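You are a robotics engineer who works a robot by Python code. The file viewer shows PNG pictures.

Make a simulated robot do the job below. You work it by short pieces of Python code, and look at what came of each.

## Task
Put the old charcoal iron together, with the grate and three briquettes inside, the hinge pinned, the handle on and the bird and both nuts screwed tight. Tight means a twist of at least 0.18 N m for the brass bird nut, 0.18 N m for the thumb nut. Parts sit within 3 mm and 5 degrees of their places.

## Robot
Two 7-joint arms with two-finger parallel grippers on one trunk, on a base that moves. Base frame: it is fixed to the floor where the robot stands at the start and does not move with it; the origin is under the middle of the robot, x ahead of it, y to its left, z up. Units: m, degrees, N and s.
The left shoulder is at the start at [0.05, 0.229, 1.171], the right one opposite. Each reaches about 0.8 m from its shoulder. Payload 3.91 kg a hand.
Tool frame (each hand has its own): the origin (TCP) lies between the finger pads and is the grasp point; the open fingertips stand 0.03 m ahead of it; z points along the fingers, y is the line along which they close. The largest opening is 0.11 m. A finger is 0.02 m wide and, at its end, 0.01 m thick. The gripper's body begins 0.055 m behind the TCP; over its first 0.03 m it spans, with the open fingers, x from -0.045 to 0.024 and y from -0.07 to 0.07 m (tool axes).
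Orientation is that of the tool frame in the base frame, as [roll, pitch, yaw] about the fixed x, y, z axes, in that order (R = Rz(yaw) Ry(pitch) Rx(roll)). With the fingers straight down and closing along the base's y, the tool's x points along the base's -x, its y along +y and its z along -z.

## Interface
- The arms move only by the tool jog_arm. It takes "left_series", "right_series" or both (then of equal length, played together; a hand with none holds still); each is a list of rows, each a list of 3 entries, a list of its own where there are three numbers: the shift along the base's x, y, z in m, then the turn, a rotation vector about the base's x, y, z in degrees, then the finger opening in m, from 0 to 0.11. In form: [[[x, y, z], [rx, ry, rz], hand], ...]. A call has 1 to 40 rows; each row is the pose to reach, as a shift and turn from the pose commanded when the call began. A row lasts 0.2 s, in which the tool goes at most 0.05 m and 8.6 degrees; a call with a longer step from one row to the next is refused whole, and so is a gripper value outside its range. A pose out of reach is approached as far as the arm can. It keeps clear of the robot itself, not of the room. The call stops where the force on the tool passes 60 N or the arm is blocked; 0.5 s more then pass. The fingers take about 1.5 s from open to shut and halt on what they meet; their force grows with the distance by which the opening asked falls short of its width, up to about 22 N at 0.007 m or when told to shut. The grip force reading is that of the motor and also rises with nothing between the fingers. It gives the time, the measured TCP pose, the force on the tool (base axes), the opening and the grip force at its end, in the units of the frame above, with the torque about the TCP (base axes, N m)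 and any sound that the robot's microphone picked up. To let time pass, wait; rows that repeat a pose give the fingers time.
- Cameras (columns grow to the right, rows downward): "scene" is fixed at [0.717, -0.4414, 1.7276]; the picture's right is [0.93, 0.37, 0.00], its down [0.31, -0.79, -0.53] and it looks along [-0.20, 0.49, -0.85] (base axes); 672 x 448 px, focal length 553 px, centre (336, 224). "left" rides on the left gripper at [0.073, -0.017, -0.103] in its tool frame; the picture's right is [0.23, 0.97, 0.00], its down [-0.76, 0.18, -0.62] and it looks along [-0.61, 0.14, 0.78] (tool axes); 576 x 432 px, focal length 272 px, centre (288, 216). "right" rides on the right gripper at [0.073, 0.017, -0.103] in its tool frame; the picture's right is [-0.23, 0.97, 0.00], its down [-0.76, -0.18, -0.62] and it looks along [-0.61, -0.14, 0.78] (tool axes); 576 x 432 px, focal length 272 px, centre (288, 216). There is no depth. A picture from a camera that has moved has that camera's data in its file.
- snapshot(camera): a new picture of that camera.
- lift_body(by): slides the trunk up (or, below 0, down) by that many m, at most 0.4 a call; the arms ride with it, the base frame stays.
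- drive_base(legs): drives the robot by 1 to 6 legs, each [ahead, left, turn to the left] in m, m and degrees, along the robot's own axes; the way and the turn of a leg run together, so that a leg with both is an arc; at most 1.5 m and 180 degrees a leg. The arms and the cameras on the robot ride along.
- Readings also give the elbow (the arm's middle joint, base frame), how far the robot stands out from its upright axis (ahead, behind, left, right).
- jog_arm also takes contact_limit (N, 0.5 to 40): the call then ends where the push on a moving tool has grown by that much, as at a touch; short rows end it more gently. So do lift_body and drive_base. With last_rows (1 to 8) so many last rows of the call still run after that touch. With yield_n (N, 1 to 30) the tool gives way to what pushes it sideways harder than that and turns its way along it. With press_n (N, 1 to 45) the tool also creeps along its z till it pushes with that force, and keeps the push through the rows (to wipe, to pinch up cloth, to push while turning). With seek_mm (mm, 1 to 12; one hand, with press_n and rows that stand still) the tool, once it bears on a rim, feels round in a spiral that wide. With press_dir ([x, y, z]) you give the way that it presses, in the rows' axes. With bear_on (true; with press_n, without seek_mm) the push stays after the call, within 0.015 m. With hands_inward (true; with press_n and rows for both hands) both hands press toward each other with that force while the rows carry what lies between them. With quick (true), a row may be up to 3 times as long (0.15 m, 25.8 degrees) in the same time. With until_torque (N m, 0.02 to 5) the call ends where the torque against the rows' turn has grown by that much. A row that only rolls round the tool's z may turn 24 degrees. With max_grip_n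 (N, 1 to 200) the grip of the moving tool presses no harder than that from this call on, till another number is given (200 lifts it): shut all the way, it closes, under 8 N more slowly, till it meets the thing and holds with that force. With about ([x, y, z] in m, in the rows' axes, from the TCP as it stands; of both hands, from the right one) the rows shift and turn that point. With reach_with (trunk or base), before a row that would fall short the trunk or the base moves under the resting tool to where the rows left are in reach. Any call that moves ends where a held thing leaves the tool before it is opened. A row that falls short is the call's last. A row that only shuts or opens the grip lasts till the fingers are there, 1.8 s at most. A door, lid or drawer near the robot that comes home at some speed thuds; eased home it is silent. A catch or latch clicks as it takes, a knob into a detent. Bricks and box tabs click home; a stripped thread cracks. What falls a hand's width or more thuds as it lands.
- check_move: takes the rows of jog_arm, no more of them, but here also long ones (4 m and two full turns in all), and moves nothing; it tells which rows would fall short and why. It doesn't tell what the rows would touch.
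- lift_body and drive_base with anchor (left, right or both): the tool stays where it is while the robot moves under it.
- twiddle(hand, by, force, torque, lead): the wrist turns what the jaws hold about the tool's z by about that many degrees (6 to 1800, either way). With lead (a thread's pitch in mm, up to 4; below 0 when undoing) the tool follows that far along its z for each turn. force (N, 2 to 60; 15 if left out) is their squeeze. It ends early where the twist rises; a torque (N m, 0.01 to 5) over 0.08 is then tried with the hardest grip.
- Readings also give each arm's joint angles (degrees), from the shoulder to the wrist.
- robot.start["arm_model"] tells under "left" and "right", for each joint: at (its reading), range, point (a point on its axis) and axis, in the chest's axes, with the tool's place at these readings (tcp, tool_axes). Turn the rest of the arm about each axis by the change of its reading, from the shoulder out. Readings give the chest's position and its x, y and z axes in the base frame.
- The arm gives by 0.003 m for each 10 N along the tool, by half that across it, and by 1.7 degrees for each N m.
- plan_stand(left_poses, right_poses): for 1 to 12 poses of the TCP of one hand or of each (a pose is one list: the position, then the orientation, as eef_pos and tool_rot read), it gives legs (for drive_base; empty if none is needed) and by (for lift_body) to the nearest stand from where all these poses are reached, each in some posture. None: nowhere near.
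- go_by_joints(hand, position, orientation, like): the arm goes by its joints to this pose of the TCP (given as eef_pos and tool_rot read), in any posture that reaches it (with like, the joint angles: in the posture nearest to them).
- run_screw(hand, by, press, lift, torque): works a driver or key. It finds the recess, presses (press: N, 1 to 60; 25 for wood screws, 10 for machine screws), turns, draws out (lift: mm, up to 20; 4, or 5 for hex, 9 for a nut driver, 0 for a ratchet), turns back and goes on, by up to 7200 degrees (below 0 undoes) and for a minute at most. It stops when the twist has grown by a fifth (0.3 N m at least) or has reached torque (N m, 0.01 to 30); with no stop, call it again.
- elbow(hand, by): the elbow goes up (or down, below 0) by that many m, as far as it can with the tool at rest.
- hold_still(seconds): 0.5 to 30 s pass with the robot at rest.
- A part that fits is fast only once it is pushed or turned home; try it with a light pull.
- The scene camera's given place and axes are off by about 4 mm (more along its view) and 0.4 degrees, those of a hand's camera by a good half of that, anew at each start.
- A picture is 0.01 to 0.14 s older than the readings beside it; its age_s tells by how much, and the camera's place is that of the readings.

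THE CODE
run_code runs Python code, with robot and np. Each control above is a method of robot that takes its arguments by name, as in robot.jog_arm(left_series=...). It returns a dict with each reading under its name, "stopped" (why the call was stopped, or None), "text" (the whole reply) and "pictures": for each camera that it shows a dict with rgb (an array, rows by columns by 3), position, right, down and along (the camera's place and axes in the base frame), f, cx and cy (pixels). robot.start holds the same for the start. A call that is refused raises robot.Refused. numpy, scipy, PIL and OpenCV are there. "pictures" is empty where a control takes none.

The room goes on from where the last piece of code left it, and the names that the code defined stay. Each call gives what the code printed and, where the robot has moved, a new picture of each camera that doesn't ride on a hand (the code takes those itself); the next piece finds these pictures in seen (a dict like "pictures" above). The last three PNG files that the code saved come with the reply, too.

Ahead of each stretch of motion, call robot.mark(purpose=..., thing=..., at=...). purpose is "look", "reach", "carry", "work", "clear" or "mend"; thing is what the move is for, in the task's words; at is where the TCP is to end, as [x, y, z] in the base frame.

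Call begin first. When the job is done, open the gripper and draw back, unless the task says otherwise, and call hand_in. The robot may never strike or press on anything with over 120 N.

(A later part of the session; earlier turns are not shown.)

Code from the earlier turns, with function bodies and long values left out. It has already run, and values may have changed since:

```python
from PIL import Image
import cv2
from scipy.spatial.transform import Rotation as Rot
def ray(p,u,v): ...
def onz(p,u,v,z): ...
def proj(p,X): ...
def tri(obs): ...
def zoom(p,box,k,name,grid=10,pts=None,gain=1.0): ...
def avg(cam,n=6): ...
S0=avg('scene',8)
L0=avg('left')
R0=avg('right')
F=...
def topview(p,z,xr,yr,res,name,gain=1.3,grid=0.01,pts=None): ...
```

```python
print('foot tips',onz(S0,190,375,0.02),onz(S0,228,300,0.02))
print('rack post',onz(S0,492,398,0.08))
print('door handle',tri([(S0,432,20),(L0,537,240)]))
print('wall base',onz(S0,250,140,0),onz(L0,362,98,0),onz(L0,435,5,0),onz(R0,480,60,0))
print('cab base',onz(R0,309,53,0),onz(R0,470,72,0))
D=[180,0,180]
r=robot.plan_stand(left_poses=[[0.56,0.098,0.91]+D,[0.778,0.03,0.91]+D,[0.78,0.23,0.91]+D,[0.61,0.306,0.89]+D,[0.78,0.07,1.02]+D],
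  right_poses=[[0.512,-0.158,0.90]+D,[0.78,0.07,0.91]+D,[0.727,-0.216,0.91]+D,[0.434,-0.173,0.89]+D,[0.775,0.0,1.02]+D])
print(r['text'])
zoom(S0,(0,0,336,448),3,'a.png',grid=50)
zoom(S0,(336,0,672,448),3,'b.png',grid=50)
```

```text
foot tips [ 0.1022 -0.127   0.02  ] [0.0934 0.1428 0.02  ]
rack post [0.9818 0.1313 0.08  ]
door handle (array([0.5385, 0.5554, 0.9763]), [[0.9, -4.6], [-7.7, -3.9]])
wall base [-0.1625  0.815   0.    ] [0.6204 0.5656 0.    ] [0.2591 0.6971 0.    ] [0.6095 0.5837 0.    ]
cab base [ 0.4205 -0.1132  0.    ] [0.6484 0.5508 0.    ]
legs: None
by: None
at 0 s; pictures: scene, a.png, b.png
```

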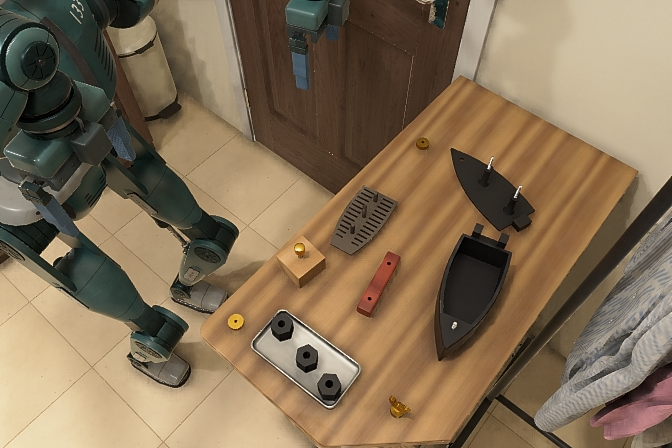

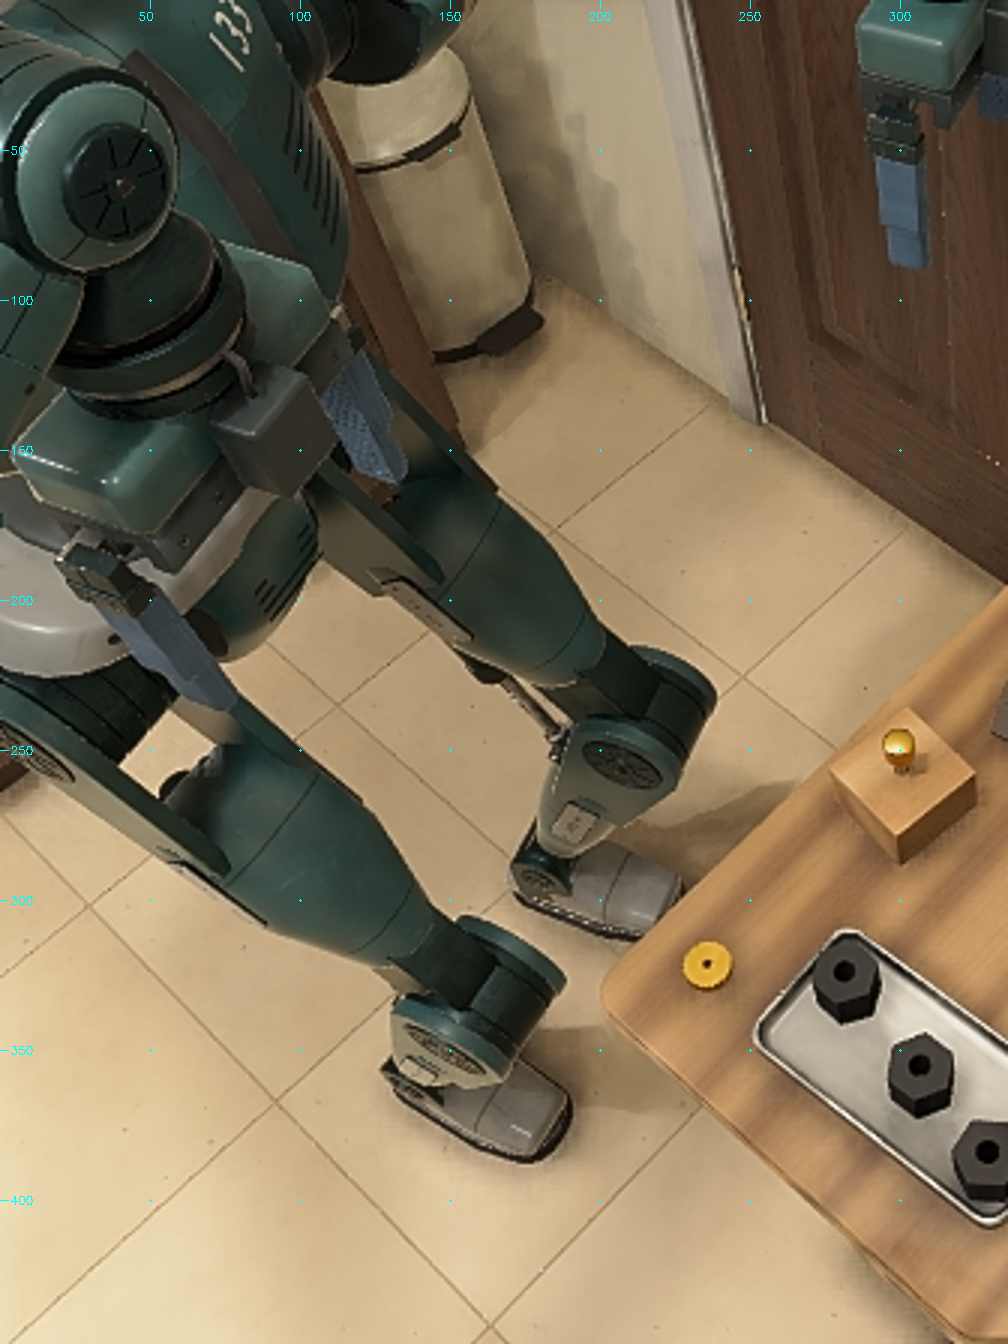

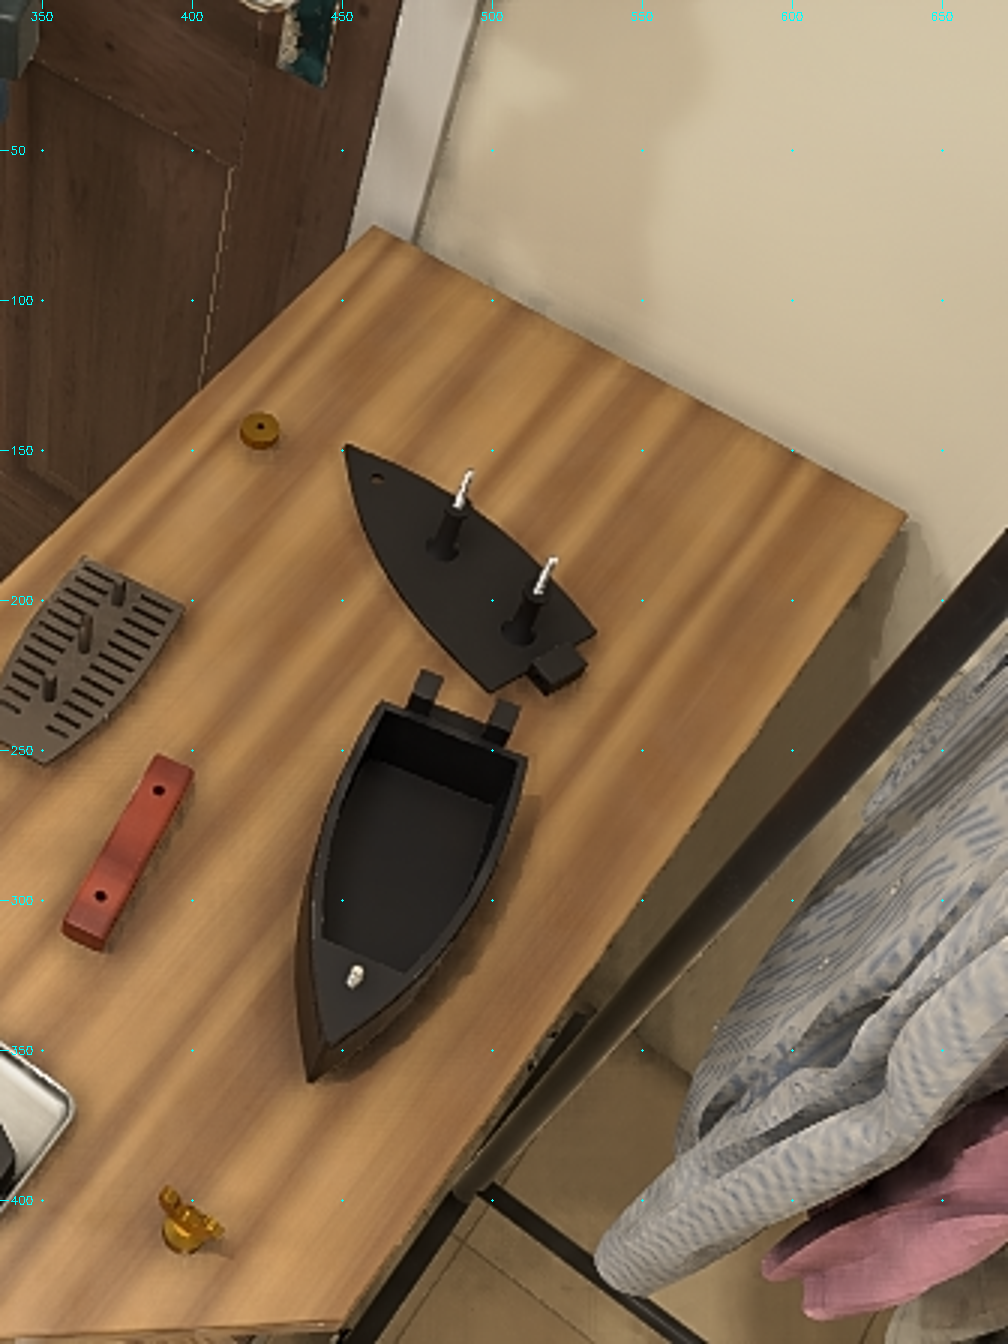

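```python
from scipy.optimize import least_squares
AM=robot.start['arm_model']
def fk(h,q,full=False):
    m=AM[h];R=np.eye(3);t=np.zeros(3);pts=[]
    for i in range(7):
        a=np.array(m['axis'][i]);a=a/np.linalg.norm(a);p=np.array(m['point'][i])
        pts.append(R@p+t)
        Ri=Rot.from_rotvec(a*np.radians(q[i]-m['at'][i])).as_matrix()
        t=R@(p-Ri@p)+t;R=R@Ri
    T=np.array(m['tool_axes']).T
    if full: return R@np.array(m['tcp'])+t,R@T,pts
    return R@np.array(m['tcp'])+t,R@T
m=AM['left']
for e in (2,10,20,30,40,50,60,80,100,120,144):
    q=list(m['at']);q[3]=e
    P=fk('left',q,True)[2]; print(e,np.linalg.norm(P[5]-P[1]).round(3))
def ony(p,u,v,y):
    o,d=ray(p,u,v); return o+d*(y-o[1])/d[1]
print('knee',ony(S0,238,228,0.16),ony(S0,227,255,0.06),ony(S0,188,326,-0.06),ony(S0,172,354,-0.16))
for nm,kw in dict(a=dict(left_poses=[[0.778,0.03,0.91]+D]),b=dict(right_poses=[[0.778,0.07,0.91]+D]),c=dict(left_poses=[[0.778,0.0,1.02]+D]),
   d=dict(left_poses=[[0.778,0.03,0.91]+D,[0.778,0.07,1.02]+D],right_poses=[[0.778,0.07,0.91]+D,[0.778,0.0,1.02]+D]),
   e=dict(left_poses=[[0.56,0.098,0.91]+D,[0.778,0.03,0.91]+D,[0.778,0.07,1.02]+D],right_poses=[[0.512,-0.158,0.90]+D,[0.778,0.07,0.91]+D,[0.778,0.0,1.02]+D]),
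   f=dict(right_poses=[[0.434,-0.173,0.89]+D,[0.778,0.0,1.02]+D])).items():
    print(nm,robot.plan_stand(**kw)['text'])
```

```text
2 0.611
10 0.611
20 0.608
30 0.6
40 0.587
50 0.57
60 0.548
80 0.493
100 0.423
120 0.34
144 0.227
knee [0.2061 0.16   0.5205] [0.2353 0.06   0.565 ] [ 0.1268 -0.06    0.2915] [ 0.1564 -0.16    0.3631]
a legs: [[0.075, 0.0, 0.0], [0.0, 0.0, -60.0]]
by: 0.0
b legs: [[0.15, 0.15, 0.0], [0.0, 0.0, 30.0]]
by: 0.0
c legs: [[0.075, 0.0, 0.0], [0.0, 0.0, -60.0]]
by: 0.0
d legs: None
by: None
e legs: None
by: None
f legs: [[0.15, 0.075, 0.0], [0.0, 0.0, 30.0]]
by: 0.1
at 0 s; pictures: scene
```

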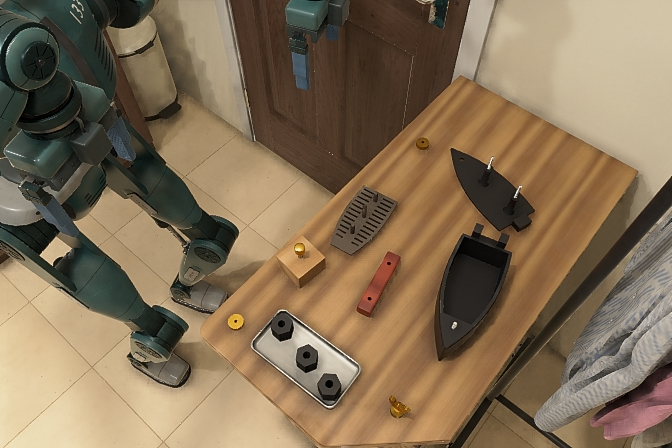

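```python
def sym(pl,pr):
    f=lambda v: np.r_[proj(S0,[v[0],v[1],v[2]])-pl,proj(S0,[v[0],v[1]-v[3],v[2]])-pr, 50*(v[3]-0.26)]
    return least_squares(f,[0.1,0.1,0.4,0.26]).x
for yy in (0.11,0.12,0.13,0.14):
    print(yy,ony(S0,215,243,yy),ony(S0,162,335,-yy))
print(ony(S0,227,255,0.08),ony(S0,172,354,-0.18))
def ik(h,P,R,q0,w=0.0005):
    m=AM[h];lo=np.array(m['range'])[:,0]+1;hi=np.array(m['range'])[:,1]-1
    q0=np.clip(q0,lo+.1,hi-.1)
    def f(q):
        p,r=fk(h,q)
        return np.r_[(p-P)*10,Rot.from_matrix(r@R.T).as_rotvec(),w*np.radians(q-q0)]
    s=least_squares(f,q0,bounds=(lo,hi)); e=f(s.x)
    return s.x,np.linalg.norm(e[:3])/10,np.degrees(np.linalg.norm(e[3:6]))
def Rz(a): return Rot.from_euler('z',a,degrees=True).as_matrix()
RD=np.diag([-1.,1,-1])
def down(yaw): return Rz(yaw)@RD
def rotm(e): return Rot.from_euler('xyz',e,degrees=True).as_matrix()
st=robot.start
def chk(h,poses,stand=(0,0,0,0),s=None):
    s=s or st
    x,y,a,dz=stand; rows=[]
    p0=np.array(s[h+'_eef_pos']);r0=rotm(s[h+'_tool_rot'])
    for P,R in poses:
        Pl=Rz(-a)@(np.array(P)-[x,y,dz]);Rl=Rz(-a)@R
        rows.append([(Pl-p0).tolist(),Rot.from_matrix(Rl@r0.T).as_rotvec(degrees=True).tolist(),0.05])
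    return robot.check_move(**{h+'_series':rows})['text']
nn=np.array([0.951,-0.309]);tt=np.array([0.309,0.951])
for n_,t_,a,dz in [(0.2,0.2,-18,0.03),(0.2,0.2,-8,0.03),(0.18,0.2,-5,0.03)]:
    xy=n_*nn+t_*tt; sd=(xy[0],xy[1],a,dz); print('stand',sd)
    print(chk('right',[([0.512,-0.158,0.91],down(60)),([0.78,0.075,0.96],down(86)),([0.78,0.075,0.91],down(86)),([0.727,-0.216,0.91],down(50)),([0.434,-0.173,0.89],down(0)),([0.775,0,1.0],down(0))],sd))
    print(chk('left',[([0.56,0.098,0.91],down(-99)),([0.777,0.03,0.96],down(-94)),([0.777,0.03,0.91],down(-94)),([0.745,0.257,0.91],down(-128)),([0.773,0,0.95],down(-4)),([0.61,0.306,0.89],down(0)),([0.78,0.07,1.0],down(0))],sd))
```

```text
0.11 [0.1612 0.11   0.4952] [ 0.076  -0.11    0.2959]
0.12 [0.1511 0.12   0.4729] [ 0.0954 -0.12    0.3391]
0.13 [0.141  0.13   0.4505] [ 0.1147 -0.13    0.3823]
0.14 [0.1309 0.14   0.4282] [ 0.1341 -0.14    0.4255]
[0.2161 0.08   0.5186] [ 0.1962 -0.18    0.4601]
stand (np.float64(0.252), np.float64(0.12840000000000001), -18, 0.03)
right hand would fall short: row 1, 2, 3, 4, 5 (row 1: joint 3, 7 at its end (1 is at the shoulder); short by 0.021 m and 5.0 degrees; another posture of the arm reaches the last pose; with reach_with the robot looks for a place from which the rows are in reach)
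left hand would fall short: row 2, 3, 4, 5 (row 2: joint 7 at its end (1 is at the shoulder); short by 0.163 m and 3.0 degrees; another posture of the arm reaches the last pose; with reach_with the robot looks for a place from which the rows are in reach)
stand (np.float64(0.252), np.float64(0.12840000000000001), -8, 0.03)
right hand would fall short: row 2, 3, 4, 5 (row 2: joint 3, 7 at its end (1 is at the shoulder); short by 0.303 m and 22.0 degrees; another posture of the arm reaches the last pose; with reach_with the robot looks for a place from which the rows are in reach)
left hand would fall short: row 2, 3, 4, 5 (row 2: joint 7 at its end (1 is at the shoulder); short by 0.205 m and 4.0 degrees; another posture of the arm reaches the last pose; with reach_with the robot looks for a place from which the rows are in reach)
stand (np.float64(0.23298), np.float64(0.13458), -5, 0.03)
right hand would fall short: row 1, 2, 3, 4, 5 (row 1: joint 3, 7 at its end (1 is at the shoulder); short by 0.01 m and 2.0 degrees; another posture of the arm reaches the last pose; with reach_with the robot looks for a place from which the rows are in reach)
left hand would fall short: row 1, 2, 3, 4, 5 (row 1: joint 7 at its end (1 is at the shoulder); short by 0.009 m and 3.0 degrees; another posture of the arm reaches the last pose; with reach_with the robot looks for a place from which the rows are in reach)
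at 0 s; pictures: scene
```

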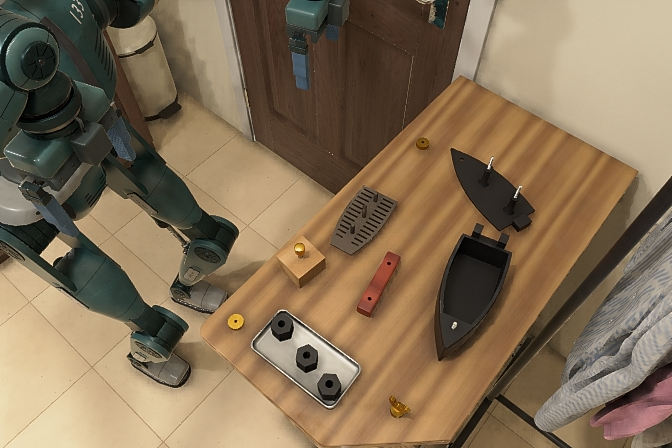

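```python
def chk(h,poses,stand=(0,0,0,0),s=None):
    s=s or st
    x,y,a,dz=stand; rows=[]
    p0=np.array(s[h+'_eef_pos']);r0=rotm(s[h+'_tool_rot'])
    for P,R in poses:
        Pl=Rz(-a)@(np.array(P)-[x,y,dz]);Rl=Rz(-a)@R
        rows.append([(Pl-p0).tolist(),Rot.from_matrix(Rl@r0.T).as_rotvec(degrees=True).tolist(),0.05])
    try: return robot.check_move(**{h+'_series':rows})['text']
    except robot.Refused as e: return 'REF '+str(e)
for n_,t_,a,dz in [(0.24,0.2,-18,0.06),(0.24,0.2,-10,0.06),(0.22,0.2,-5,0.06),(0.22,0.17,0,0.06)]:
    xy=n_*nn+t_*tt; sd=(xy[0],xy[1],a,dz); print('stand',np.array(sd))
    for h,ps in [('right',[([0.512,-0.158,0.98],down(-60)),([0.512,-0.158,0.91],down(-60)),([0.78,0.075,0.97],down(-94)),([0.78,0.075,0.91],down(-94))]),
      ('right',[([0.727,-0.216,0.91],down(-50)),([0.768,-0.069,0.95],down(-90))]),
      ('right',[([0.434,-0.173,0.98],down(-30)),([0.434,-0.173,0.89],down(-30)),([0.775,0,1.02],down(-90))]),
      ('left',[([0.56,0.098,0.98],down(81)),([0.56,0.098,0.91],down(81)),([0.777,0.03,0.97],down(86)),([0.777,0.03,0.91],down(86))]),
      ('left',[([0.745,0.257,0.91],down(52)),([0.773,0,0.97],down(176))]),
      ('left',[([0.61,0.306,0.89],down(30)),([0.78,0.07,1.02],down(90))])]:
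        print('  ',chk(h,ps,sd)[:170])
```

```text
stand [  0.29    0.116 -18.      0.06 ]
   right hand would fall short: row 3 (row 3: the arm would meet the other arm; short by 0.016 m and 2.0 degrees; another posture of the arm reaches the last pose; with reac
   every row is in reach
   right hand would fall short: row 1, 2, 3 (row 1: joint 4 at its end (1 is at the shoulder); short by 0.141 m and 6.0 degrees; another posture of the arm reaches the last 
   every row is in reach
   left hand would fall short: row 2 (row 2: joint 7 at its end (1 is at the shoulder); short by 0.121 m and 108.0 degrees; another posture of the arm reaches the last pose;
   every row is in reach
stand [  0.29    0.116 -10.      0.06 ]
   every row is in reach
   every row is in reach
   right hand would fall short: row 1, 2, 3 (row 1: joint 4 at its end (1 is at the shoulder); short by 0.176 m and 12.0 degrees; another posture of the arm reaches the last
   every row is in reach
   left hand would fall short: row 2 (row 2: joint 7 at its end (1 is at the shoulder); short by 0.128 m and 114.0 degrees; another posture of the arm reaches the last pose;
   every row is in reach
stand [ 0.271   0.1222 -5.      0.06  ]
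   every row is in reach
   every row is in reach
   right hand would fall short: row 1, 2, 3 (row 1: joint 4 at its end (1 is at the shoulder); short by 0.183 m and 14.0 degrees; another posture of the arm reaches the last
   every row is in reach
   left hand would fall short: row 2 (row 2: joint 7 at its end (1 is at the shoulder); short by 0.136 m and 121.0 degrees; another posture of the arm reaches the last pose;
   every row is in reach
stand [0.2617 0.0937 0.     0.06  ]
   right hand would fall short: row 1, 2 (row 1: joint 4 at its end (1 is at the shoulder); short by 0.107 m and 21.0 degrees; another posture of the arm reaches the last po
   every row is in reach
   right hand would fall short: row 1, 2, 3 (row 1: joint 4 at its end (1 is at the shoulder); short by 0.193 m and 18.0 degrees; another posture of the arm reaches the last
   every row is in reach
   every row is in reach
   every row is in reach
at 0 s; pictures: scene
```

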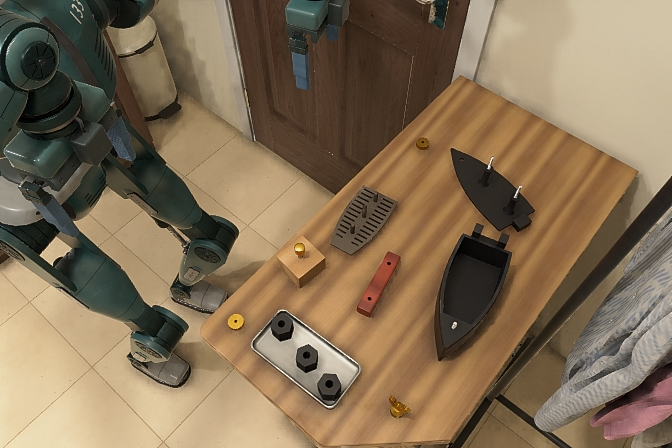

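```python
def Ry(a): return Rot.from_euler('y',a,degrees=True).as_matrix()
def Rx(a): return Rot.from_euler('x',a,degrees=True).as_matrix()
def fwd(az,tilt,flip):  # tool z leans by tilt from straight down toward azimuth az; flip=180: camera on top
    return Rz(az)@Ry(-tilt)@down(flip)
for sn,st_,a,dz in [(0.23,0.2,-28,0.0),(0.23,0.2,-20,0.0),(0.23,0.2,-28,0.06)]:
    xy=sn*nn+st_*tt-(Rz(a)@[0.05,0.229,0])[:2]; sd=(xy[0],xy[1],a,dz); print('stand',np.array(sd))
    for nm,ps in [('grate',[([0.56,0.098,0.98],down(81)),([0.56,0.098,0.91],down(81)),([0.777,0.03,0.97],down(86)),([0.777,0.03,0.91],down(86))]),
      ('briq',[([0.777,0.03,0.97],down(86)),([0.512,-0.158,0.98],down(60)),([0.512,-0.158,0.91],down(60)),([0.78,0.075,0.97],down(86)),([0.62,-0.22,0.91],down(86))]),
      ('bird',[([0.777,0.03,1.05],down(86)),([0.727,-0.216,0.91],down(130)),([0.768,-0.069,0.95],down(130))]),
      ('nutR',[([0.777,0.03,1.05],down(86)),([0.434,-0.173,0.98],down(30)),([0.434,-0.173,0.89],down(30)),([0.775,0,1.02],down(90))]),
      ('lid',[([0.745,0.257,1.0],down(52)),([0.745,0.257,0.91],down(52)),([0.76,0.1,0.97],down(120)),([0.773,0,0.97],down(176))]),
      ('nutL',[([0.777,0.03,1.05],down(86)),([0.61,0.306,0.89],down(86)),([0.78,0.07,1.02],down(90))]),
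      ('pinB',[([0.76,0.1,0.97],down(120)),([0.492,-0.02,0.98],fwd(-90,60,180)),([0.492,-0.02,0.93],fwd(-90,60,180)),([0.492,-0.02,1.0],fwd(-90,60,180)),([0.68,0.118,0.925],fwd(-4,30,0)),([0.74,0.114,0.925],fwd(-4,30,0))]),
      ('pinA',[([0.76,0.1,0.97],down(120)),([0.492,-0.05,0.98],fwd(90,45,0)),([0.492,-0.05,0.93],fwd(90,45,0)),([0.492,-0.05,1.0],fwd(90,45,0)),([0.6,0.05,1.0],down(130)),([0.675,0.118,0.925],fwd(-4,45,180)),([0.735,0.114,0.925],fwd(-4,45,180))])]:
        print('  ',nm,chk('left',ps,sd)[:170])
```

```text
stand [  0.1289  -0.0596 -28.       0.    ]
   grate every row is in reach
   briq every row is in reach
   bird every row is in reach
   nutR every row is in reach
   lid left hand would fall short: row 4 (row 4: joint 7 at its end (1 is at the shoulder); short by 0.047 m and 142.0 degrees; another posture of the arm reaches the last pose;
   nutL every row is in reach
   pinB every row is in reach
   pinA left hand would fall short: row 6, 7 (row 6: joint 3, 7 at its end (1 is at the shoulder); short by 0.035 m and 85.0 degrees; another posture of the arm reaches the last 
stand [  0.1552  -0.079  -20.       0.    ]
   grate every row is in reach
   briq every row is in reach
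   bird every row is in reach
   nutR every row is in reach
   lid left hand would fall short: row 4 (row 4: joint 7 at its end (1 is at the shoulder); short by 0.048 m and 142.0 degrees; another posture of the arm reaches the last pose;
   nutL every row is in reach
   pinB every row is in reach
   pinA left hand would fall short: row 6, 7 (row 6: joint 3, 7 at its end (1 is at the shoulder); short by 0.034 m and 80.0 degrees; another posture of the arm reaches the last 
stand [  0.1289  -0.0596 -28.       0.06  ]
   grate every row is in reach
   briq every row is in reach
   bird every row is in reach
   nutR every row is in reach
   lid left hand would fall short: row 4 (row 4: joint 7 at its end (1 is at the shoulder); short by 0.047 m and 142.0 degrees; another posture of the arm reaches the last pose;
   nutL every row is in reach
   pinB every row is in reach
   pinA left hand would fall short: row 6, 7 (row 6: joint 3, 7 at its end (1 is at the shoulder); short by 0.032 m and 78.0 degrees; another posture of the arm reaches the last
at 0 s; pictures: scene
```

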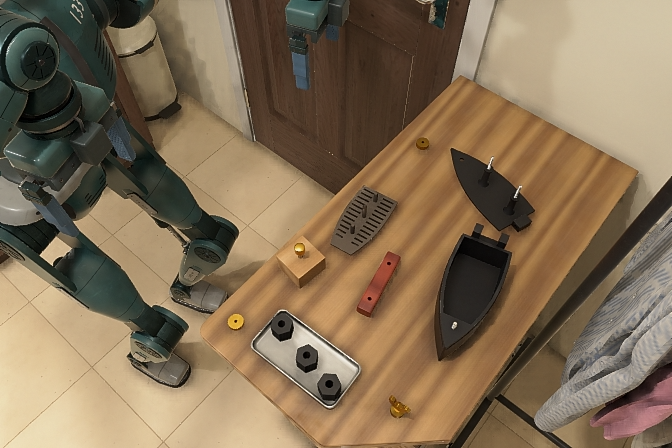

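```python
a=-25;v=Rz(-a/2)@np.array([0.14,-0.068,0])/np.sinc(a/360)
robot.mark(purpose='reach',thing='grate',at=[0.619,-0.08,1.148])
st=robot.drive_base(legs=[[float(v[0]),float(v[1]),a]])
print(st['text'])
L1=avg('left');R1=avg('right')
zoom(L1,(0,0,576,300),3,'a.png',grid=20,gain=1.4)
zoom(R1,(0,0,576,432),2,'b.png',grid=0)
```

```text
t: 6.0
left_eef_pos: [0.6071, -0.0367, 1.1488]
left_tool_rot: [180.0, 0.0, 158.9]
left_force: [0.3, -0.5, 0.1]
left_moment: [-0.03, 0.02, 0.01]
left_finger_gap: 0.11
left_gripper_force: 0.0
left_joint angles: [111.7, 43.5, -87.9, 99.2, -71.3, 104.0, -121.6]
left_elbow: [0.5336, 0.2444, 1.2615]
right_eef_pos: [0.3479, -0.3311, 1.2037]
right_tool_rot: [-180.0, -0.1, 158.6]
right_force: [-0.7, 0.6, -0.6]
right_moment: [0.01, 0.01, 0.01]
right_finger_gap: 0.1101
right_gripper_force: 0.1
right_joint angles: [109.8, 46.2, -65.0, 119.4, -55.8, 115.2, -95.9]
right_elbow: [0.2109, -0.5608, 1.2552]
trunk travel left (down, up): [-0.391, 0.112]
robot x, y, heading: [0.128, -0.0565, -20.9]
stands out: [0.487, 0.295, 0.49, 0.508]
chest position: [0.1277, -0.0554, 1.1713]
chest axes: [[0.9317, -0.3631, 0.0], [0.3631, 0.9317, 0.0], [0.0, 0.0, 1.0]]
stops so far: 1
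stopped in leg 1: the robot was blocked (the scanner: something stands in the base's way); the commanded pose is now the measured one
at 6 s; pictures: scene, a.png, b.png
```

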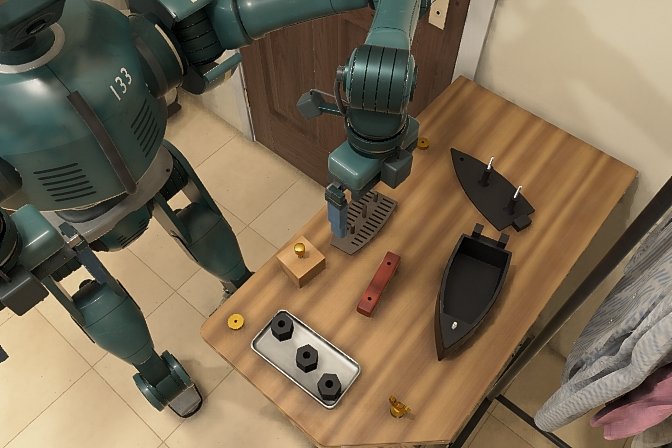

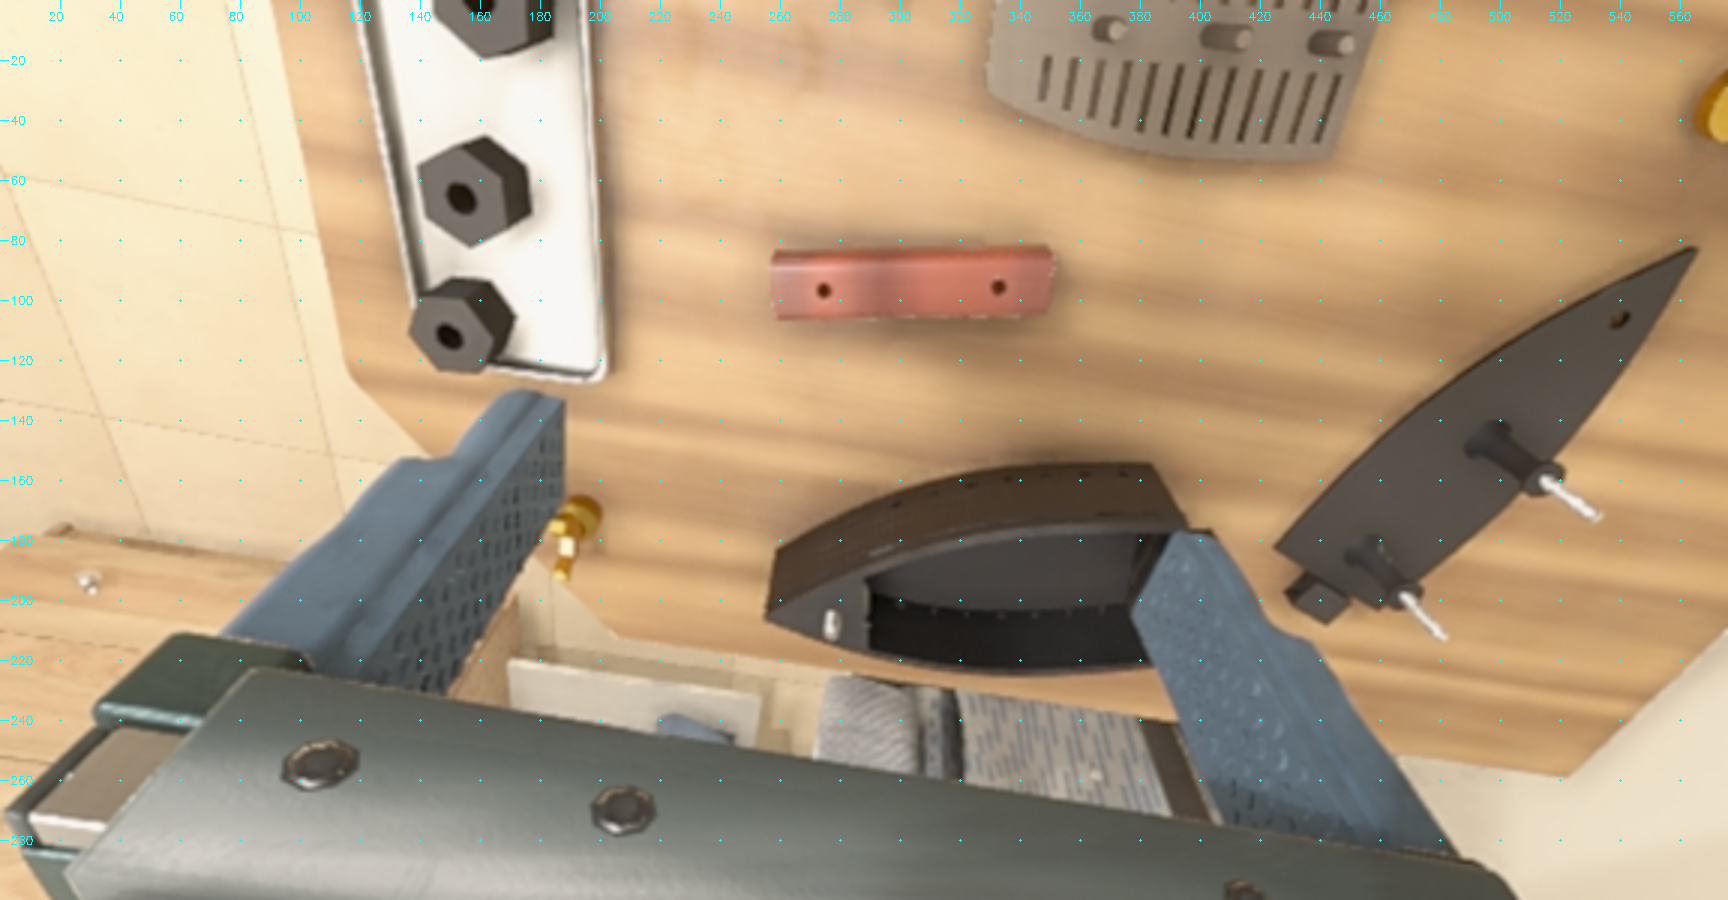

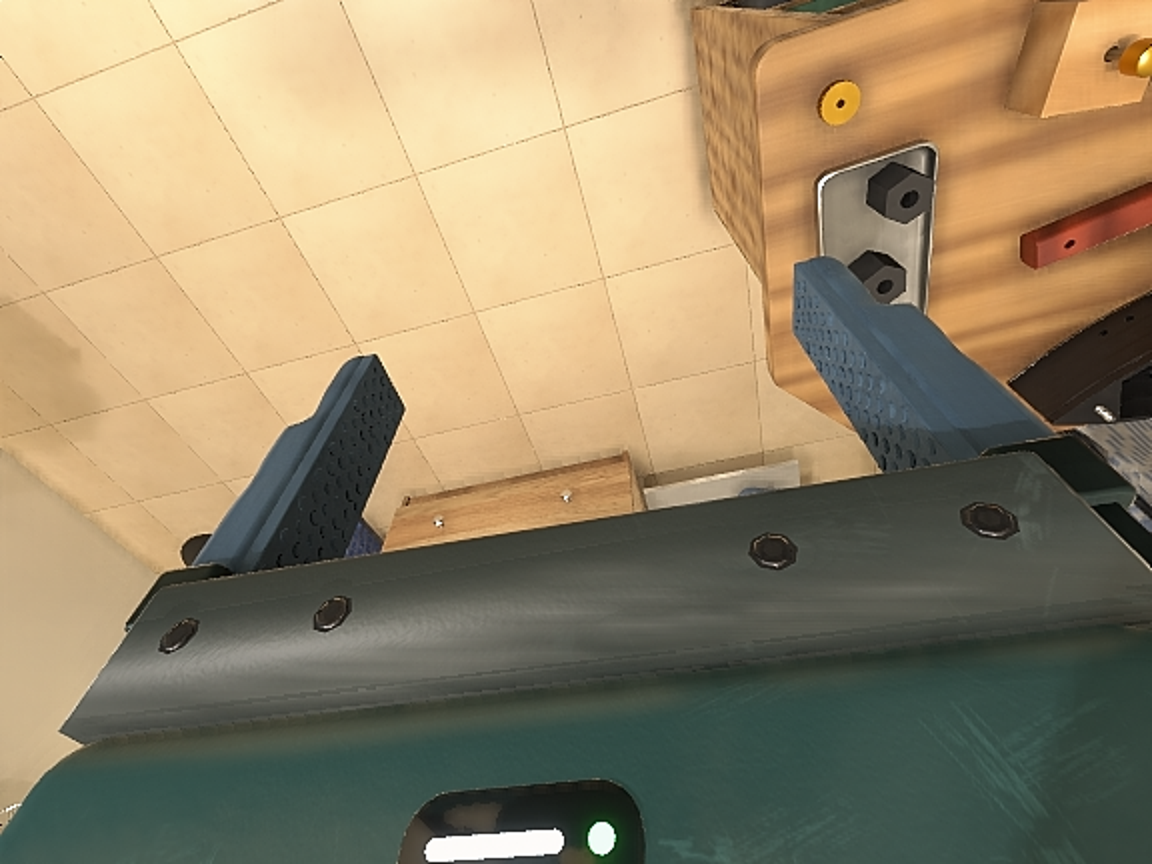

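```python
print('sleeve',tri([(S0,540,420),(L1,277,227)]), tri([(S0,540,420),(L1,277,227),(R1,540,214)]))
print(chk('left',[([0.727,-0.216,0.97],down(60)),([0.727,-0.216,0.90],down(100)),([0.768,-0.069,0.95],down(100))]))
zoom(L1,(240,130,420,240),8,'a.png',gain=2)
zoom(L1,(410,70,576,220),8,'b.png',gain=2)
zoom(L1,(240,0,480,120),6,'c.png',gain=1)
```

```text
sleeve (array([ 0.9549, -0.1127,  0.7573]), [[-1.5, 0.9], [0.9, 0.8]]) (array([ 0.9216, -0.0898,  0.8161]), [[-8.1, -28.7], [8.1, 6.0], [-30.5, 8.9]])
every row is in reach
at 6 s; pictures: scene, a.png, b.png, c.png
```

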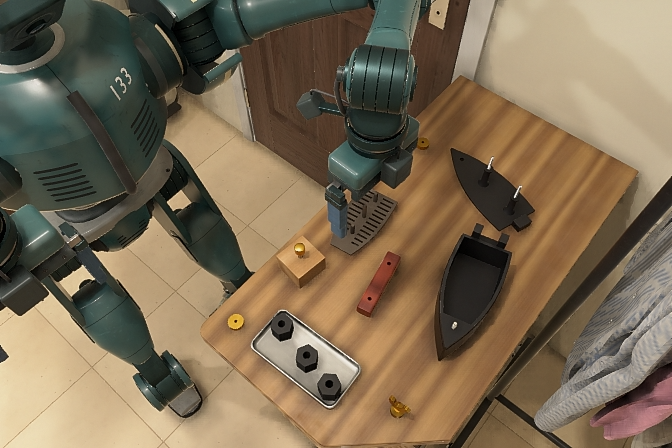

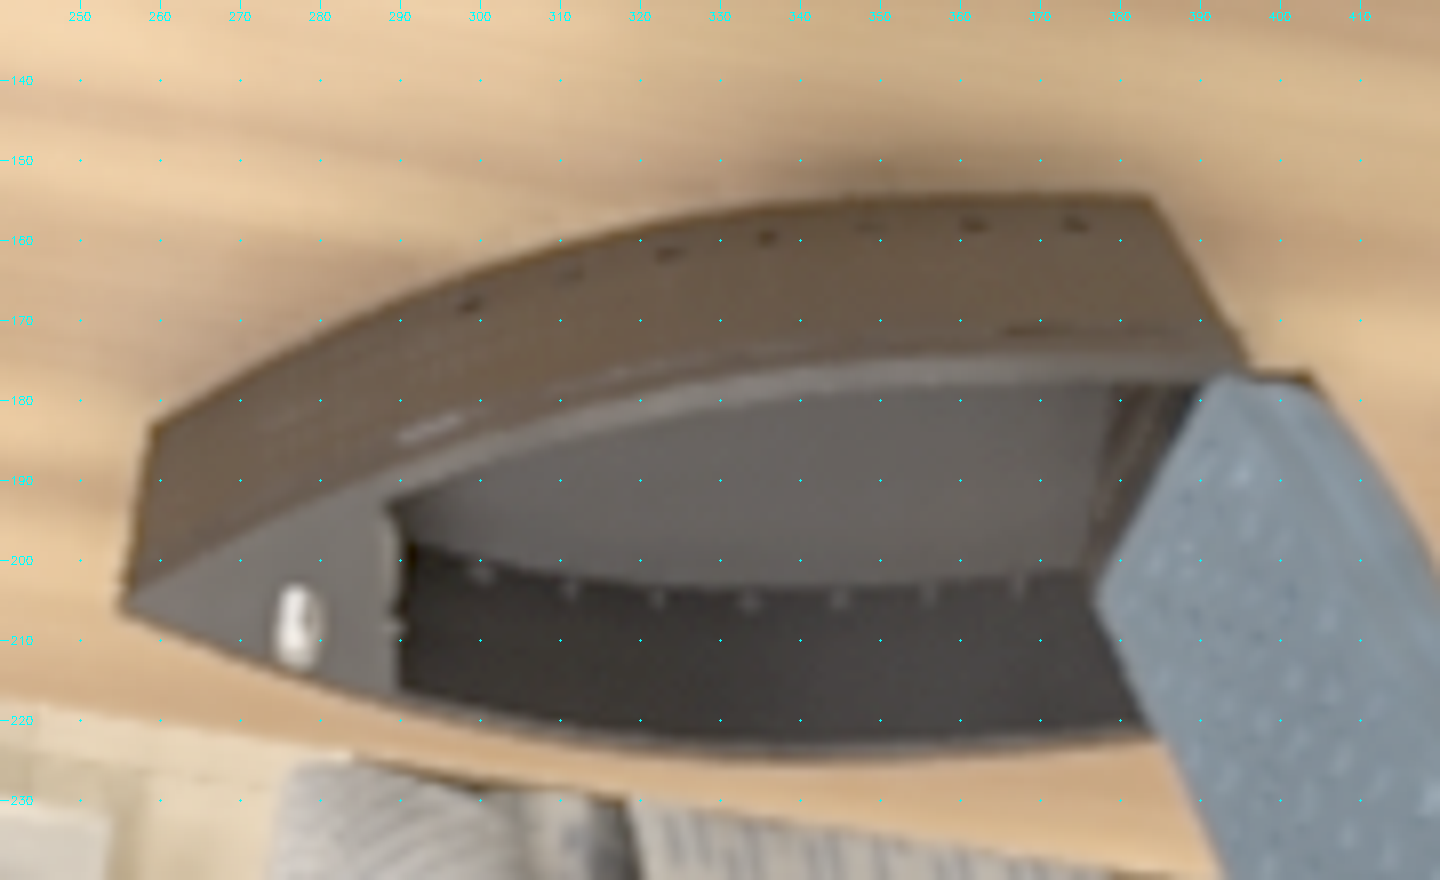

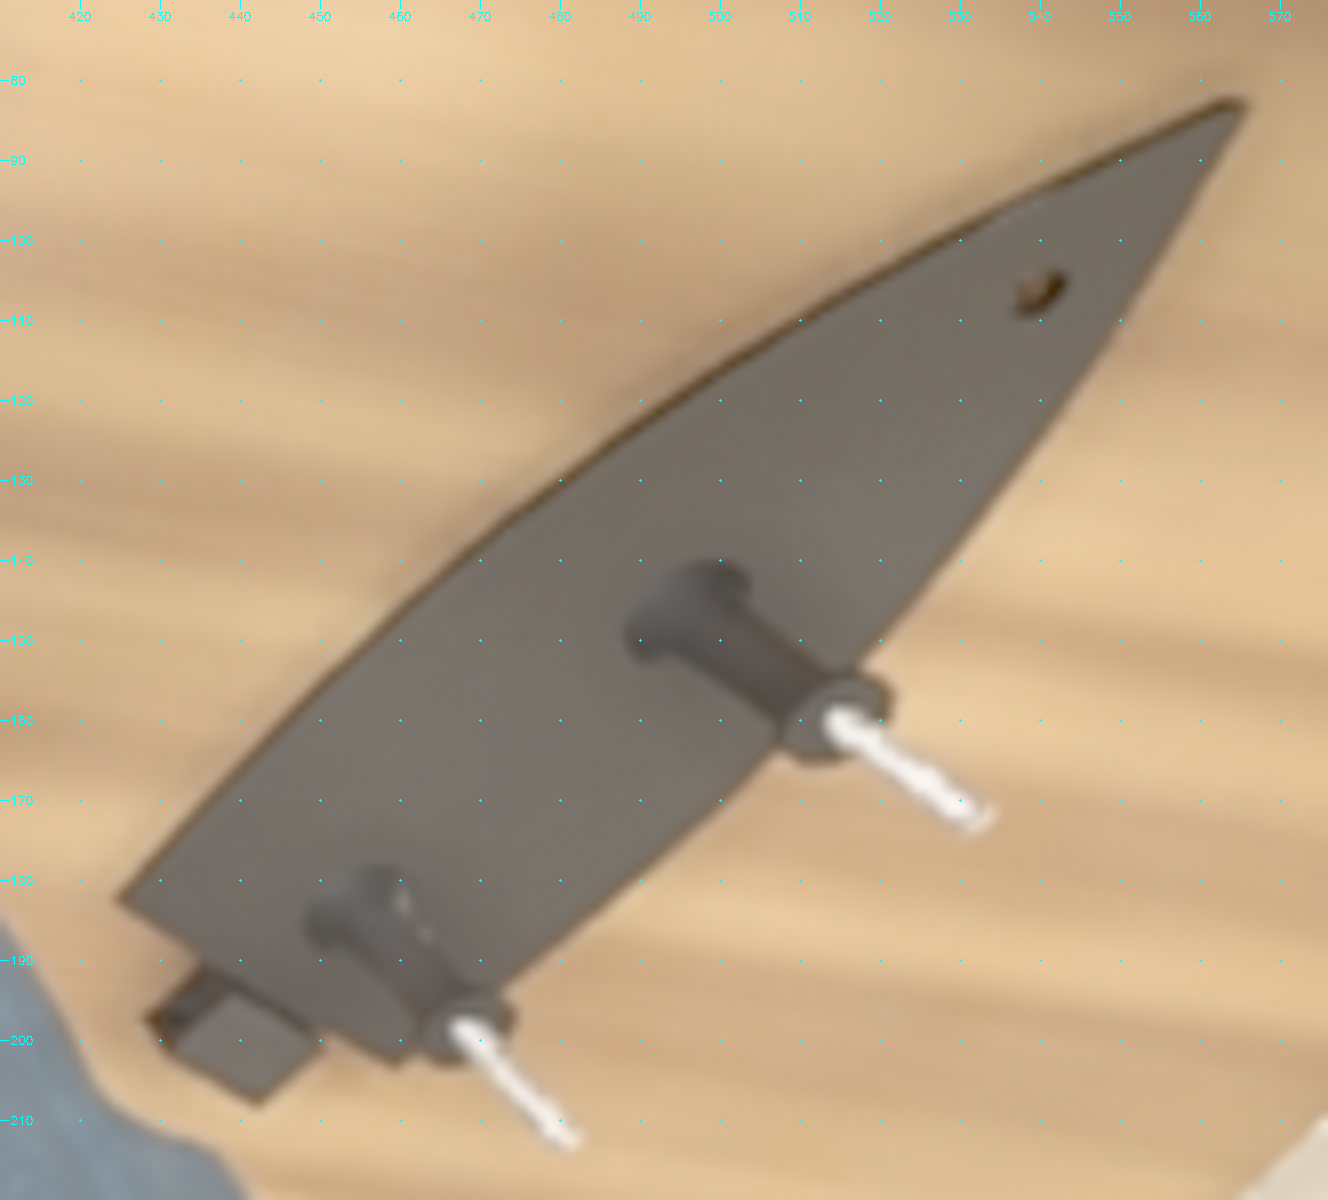

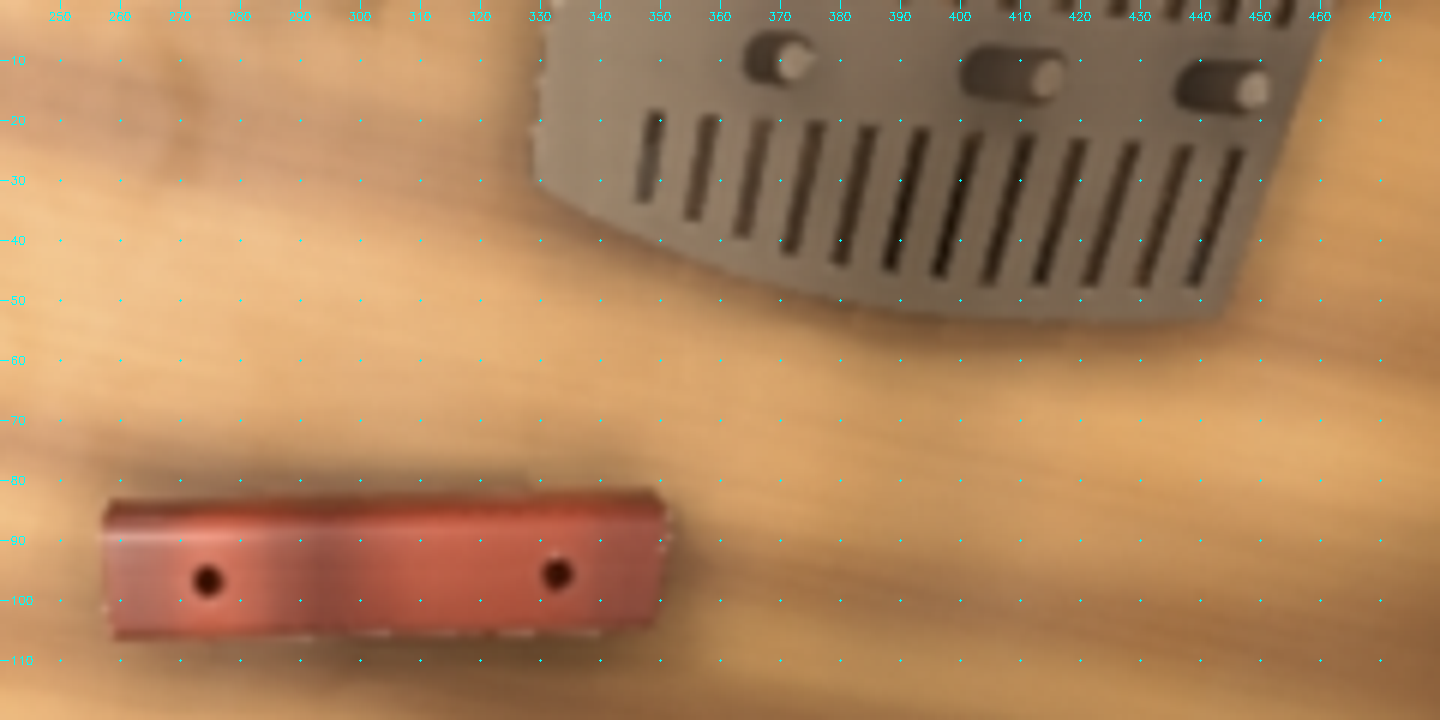

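```python
def camR(p): return np.array([p['right'],p['down'],p['along']]).T
for h,p,s in [('left',L0,robot.start),('left',L1,st),('right',R0,robot.start),('right',R1,st)]:
    Rt=rotm(s[h+'_tool_rot']); print(h,Rt.T@(p['position']-s[h+'_eef_pos']),(Rt.T@camR(p)).T.ravel())
for i in range(3):
    q=robot.snapshot(camera='left'); print(q['pictures']['left']['position'],q['pictures']['left']['along'],q.keys())
print(q['text'])
zoom(R1,(380,0,576,220),6,'a.png',gain=1.5)
zoom(L1,(120,0,220,200),6,'b.png',gain=1.5)
```

```text
left [ 0.072  -0.0166 -0.1037] [ 0.2266  0.974   0.0007 -0.7621  0.1777 -0.6226 -0.6065  0.1405  0.7825]
left [ 0.0723 -0.0177 -0.1023] [ 0.2245  0.9744  0.0017 -0.7621  0.1767 -0.623  -0.6073  0.1385  0.7823]
right [ 0.0718  0.0189 -0.1023] [-0.2274  0.9738  0.002  -0.7633 -0.177  -0.6214 -0.6047 -0.1428  0.7835]
right [ 0.0747  0.0171 -0.1026] [-0.2262  0.9741 -0.0028 -0.7602 -0.1782 -0.6247 -0.609  -0.1392  0.7808]
[ 0.5333 -0.0272  1.2511] [ 0.6165 -0.0894 -0.7823] dict_keys(['stopped', 'text', 'taken', 'pictures'])
[ 0.5333 -0.0272  1.2511] [ 0.6165 -0.0894 -0.7823] dict_keys(['stopped', 'text', 'taken', 'pictures'])
[ 0.5333 -0.0272  1.2511] [ 0.6165 -0.0894 -0.7823] dict_keys(['stopped', 'text', 'taken', 'pictures'])
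taken
at 6 s; pictures: a.png, b.png
```

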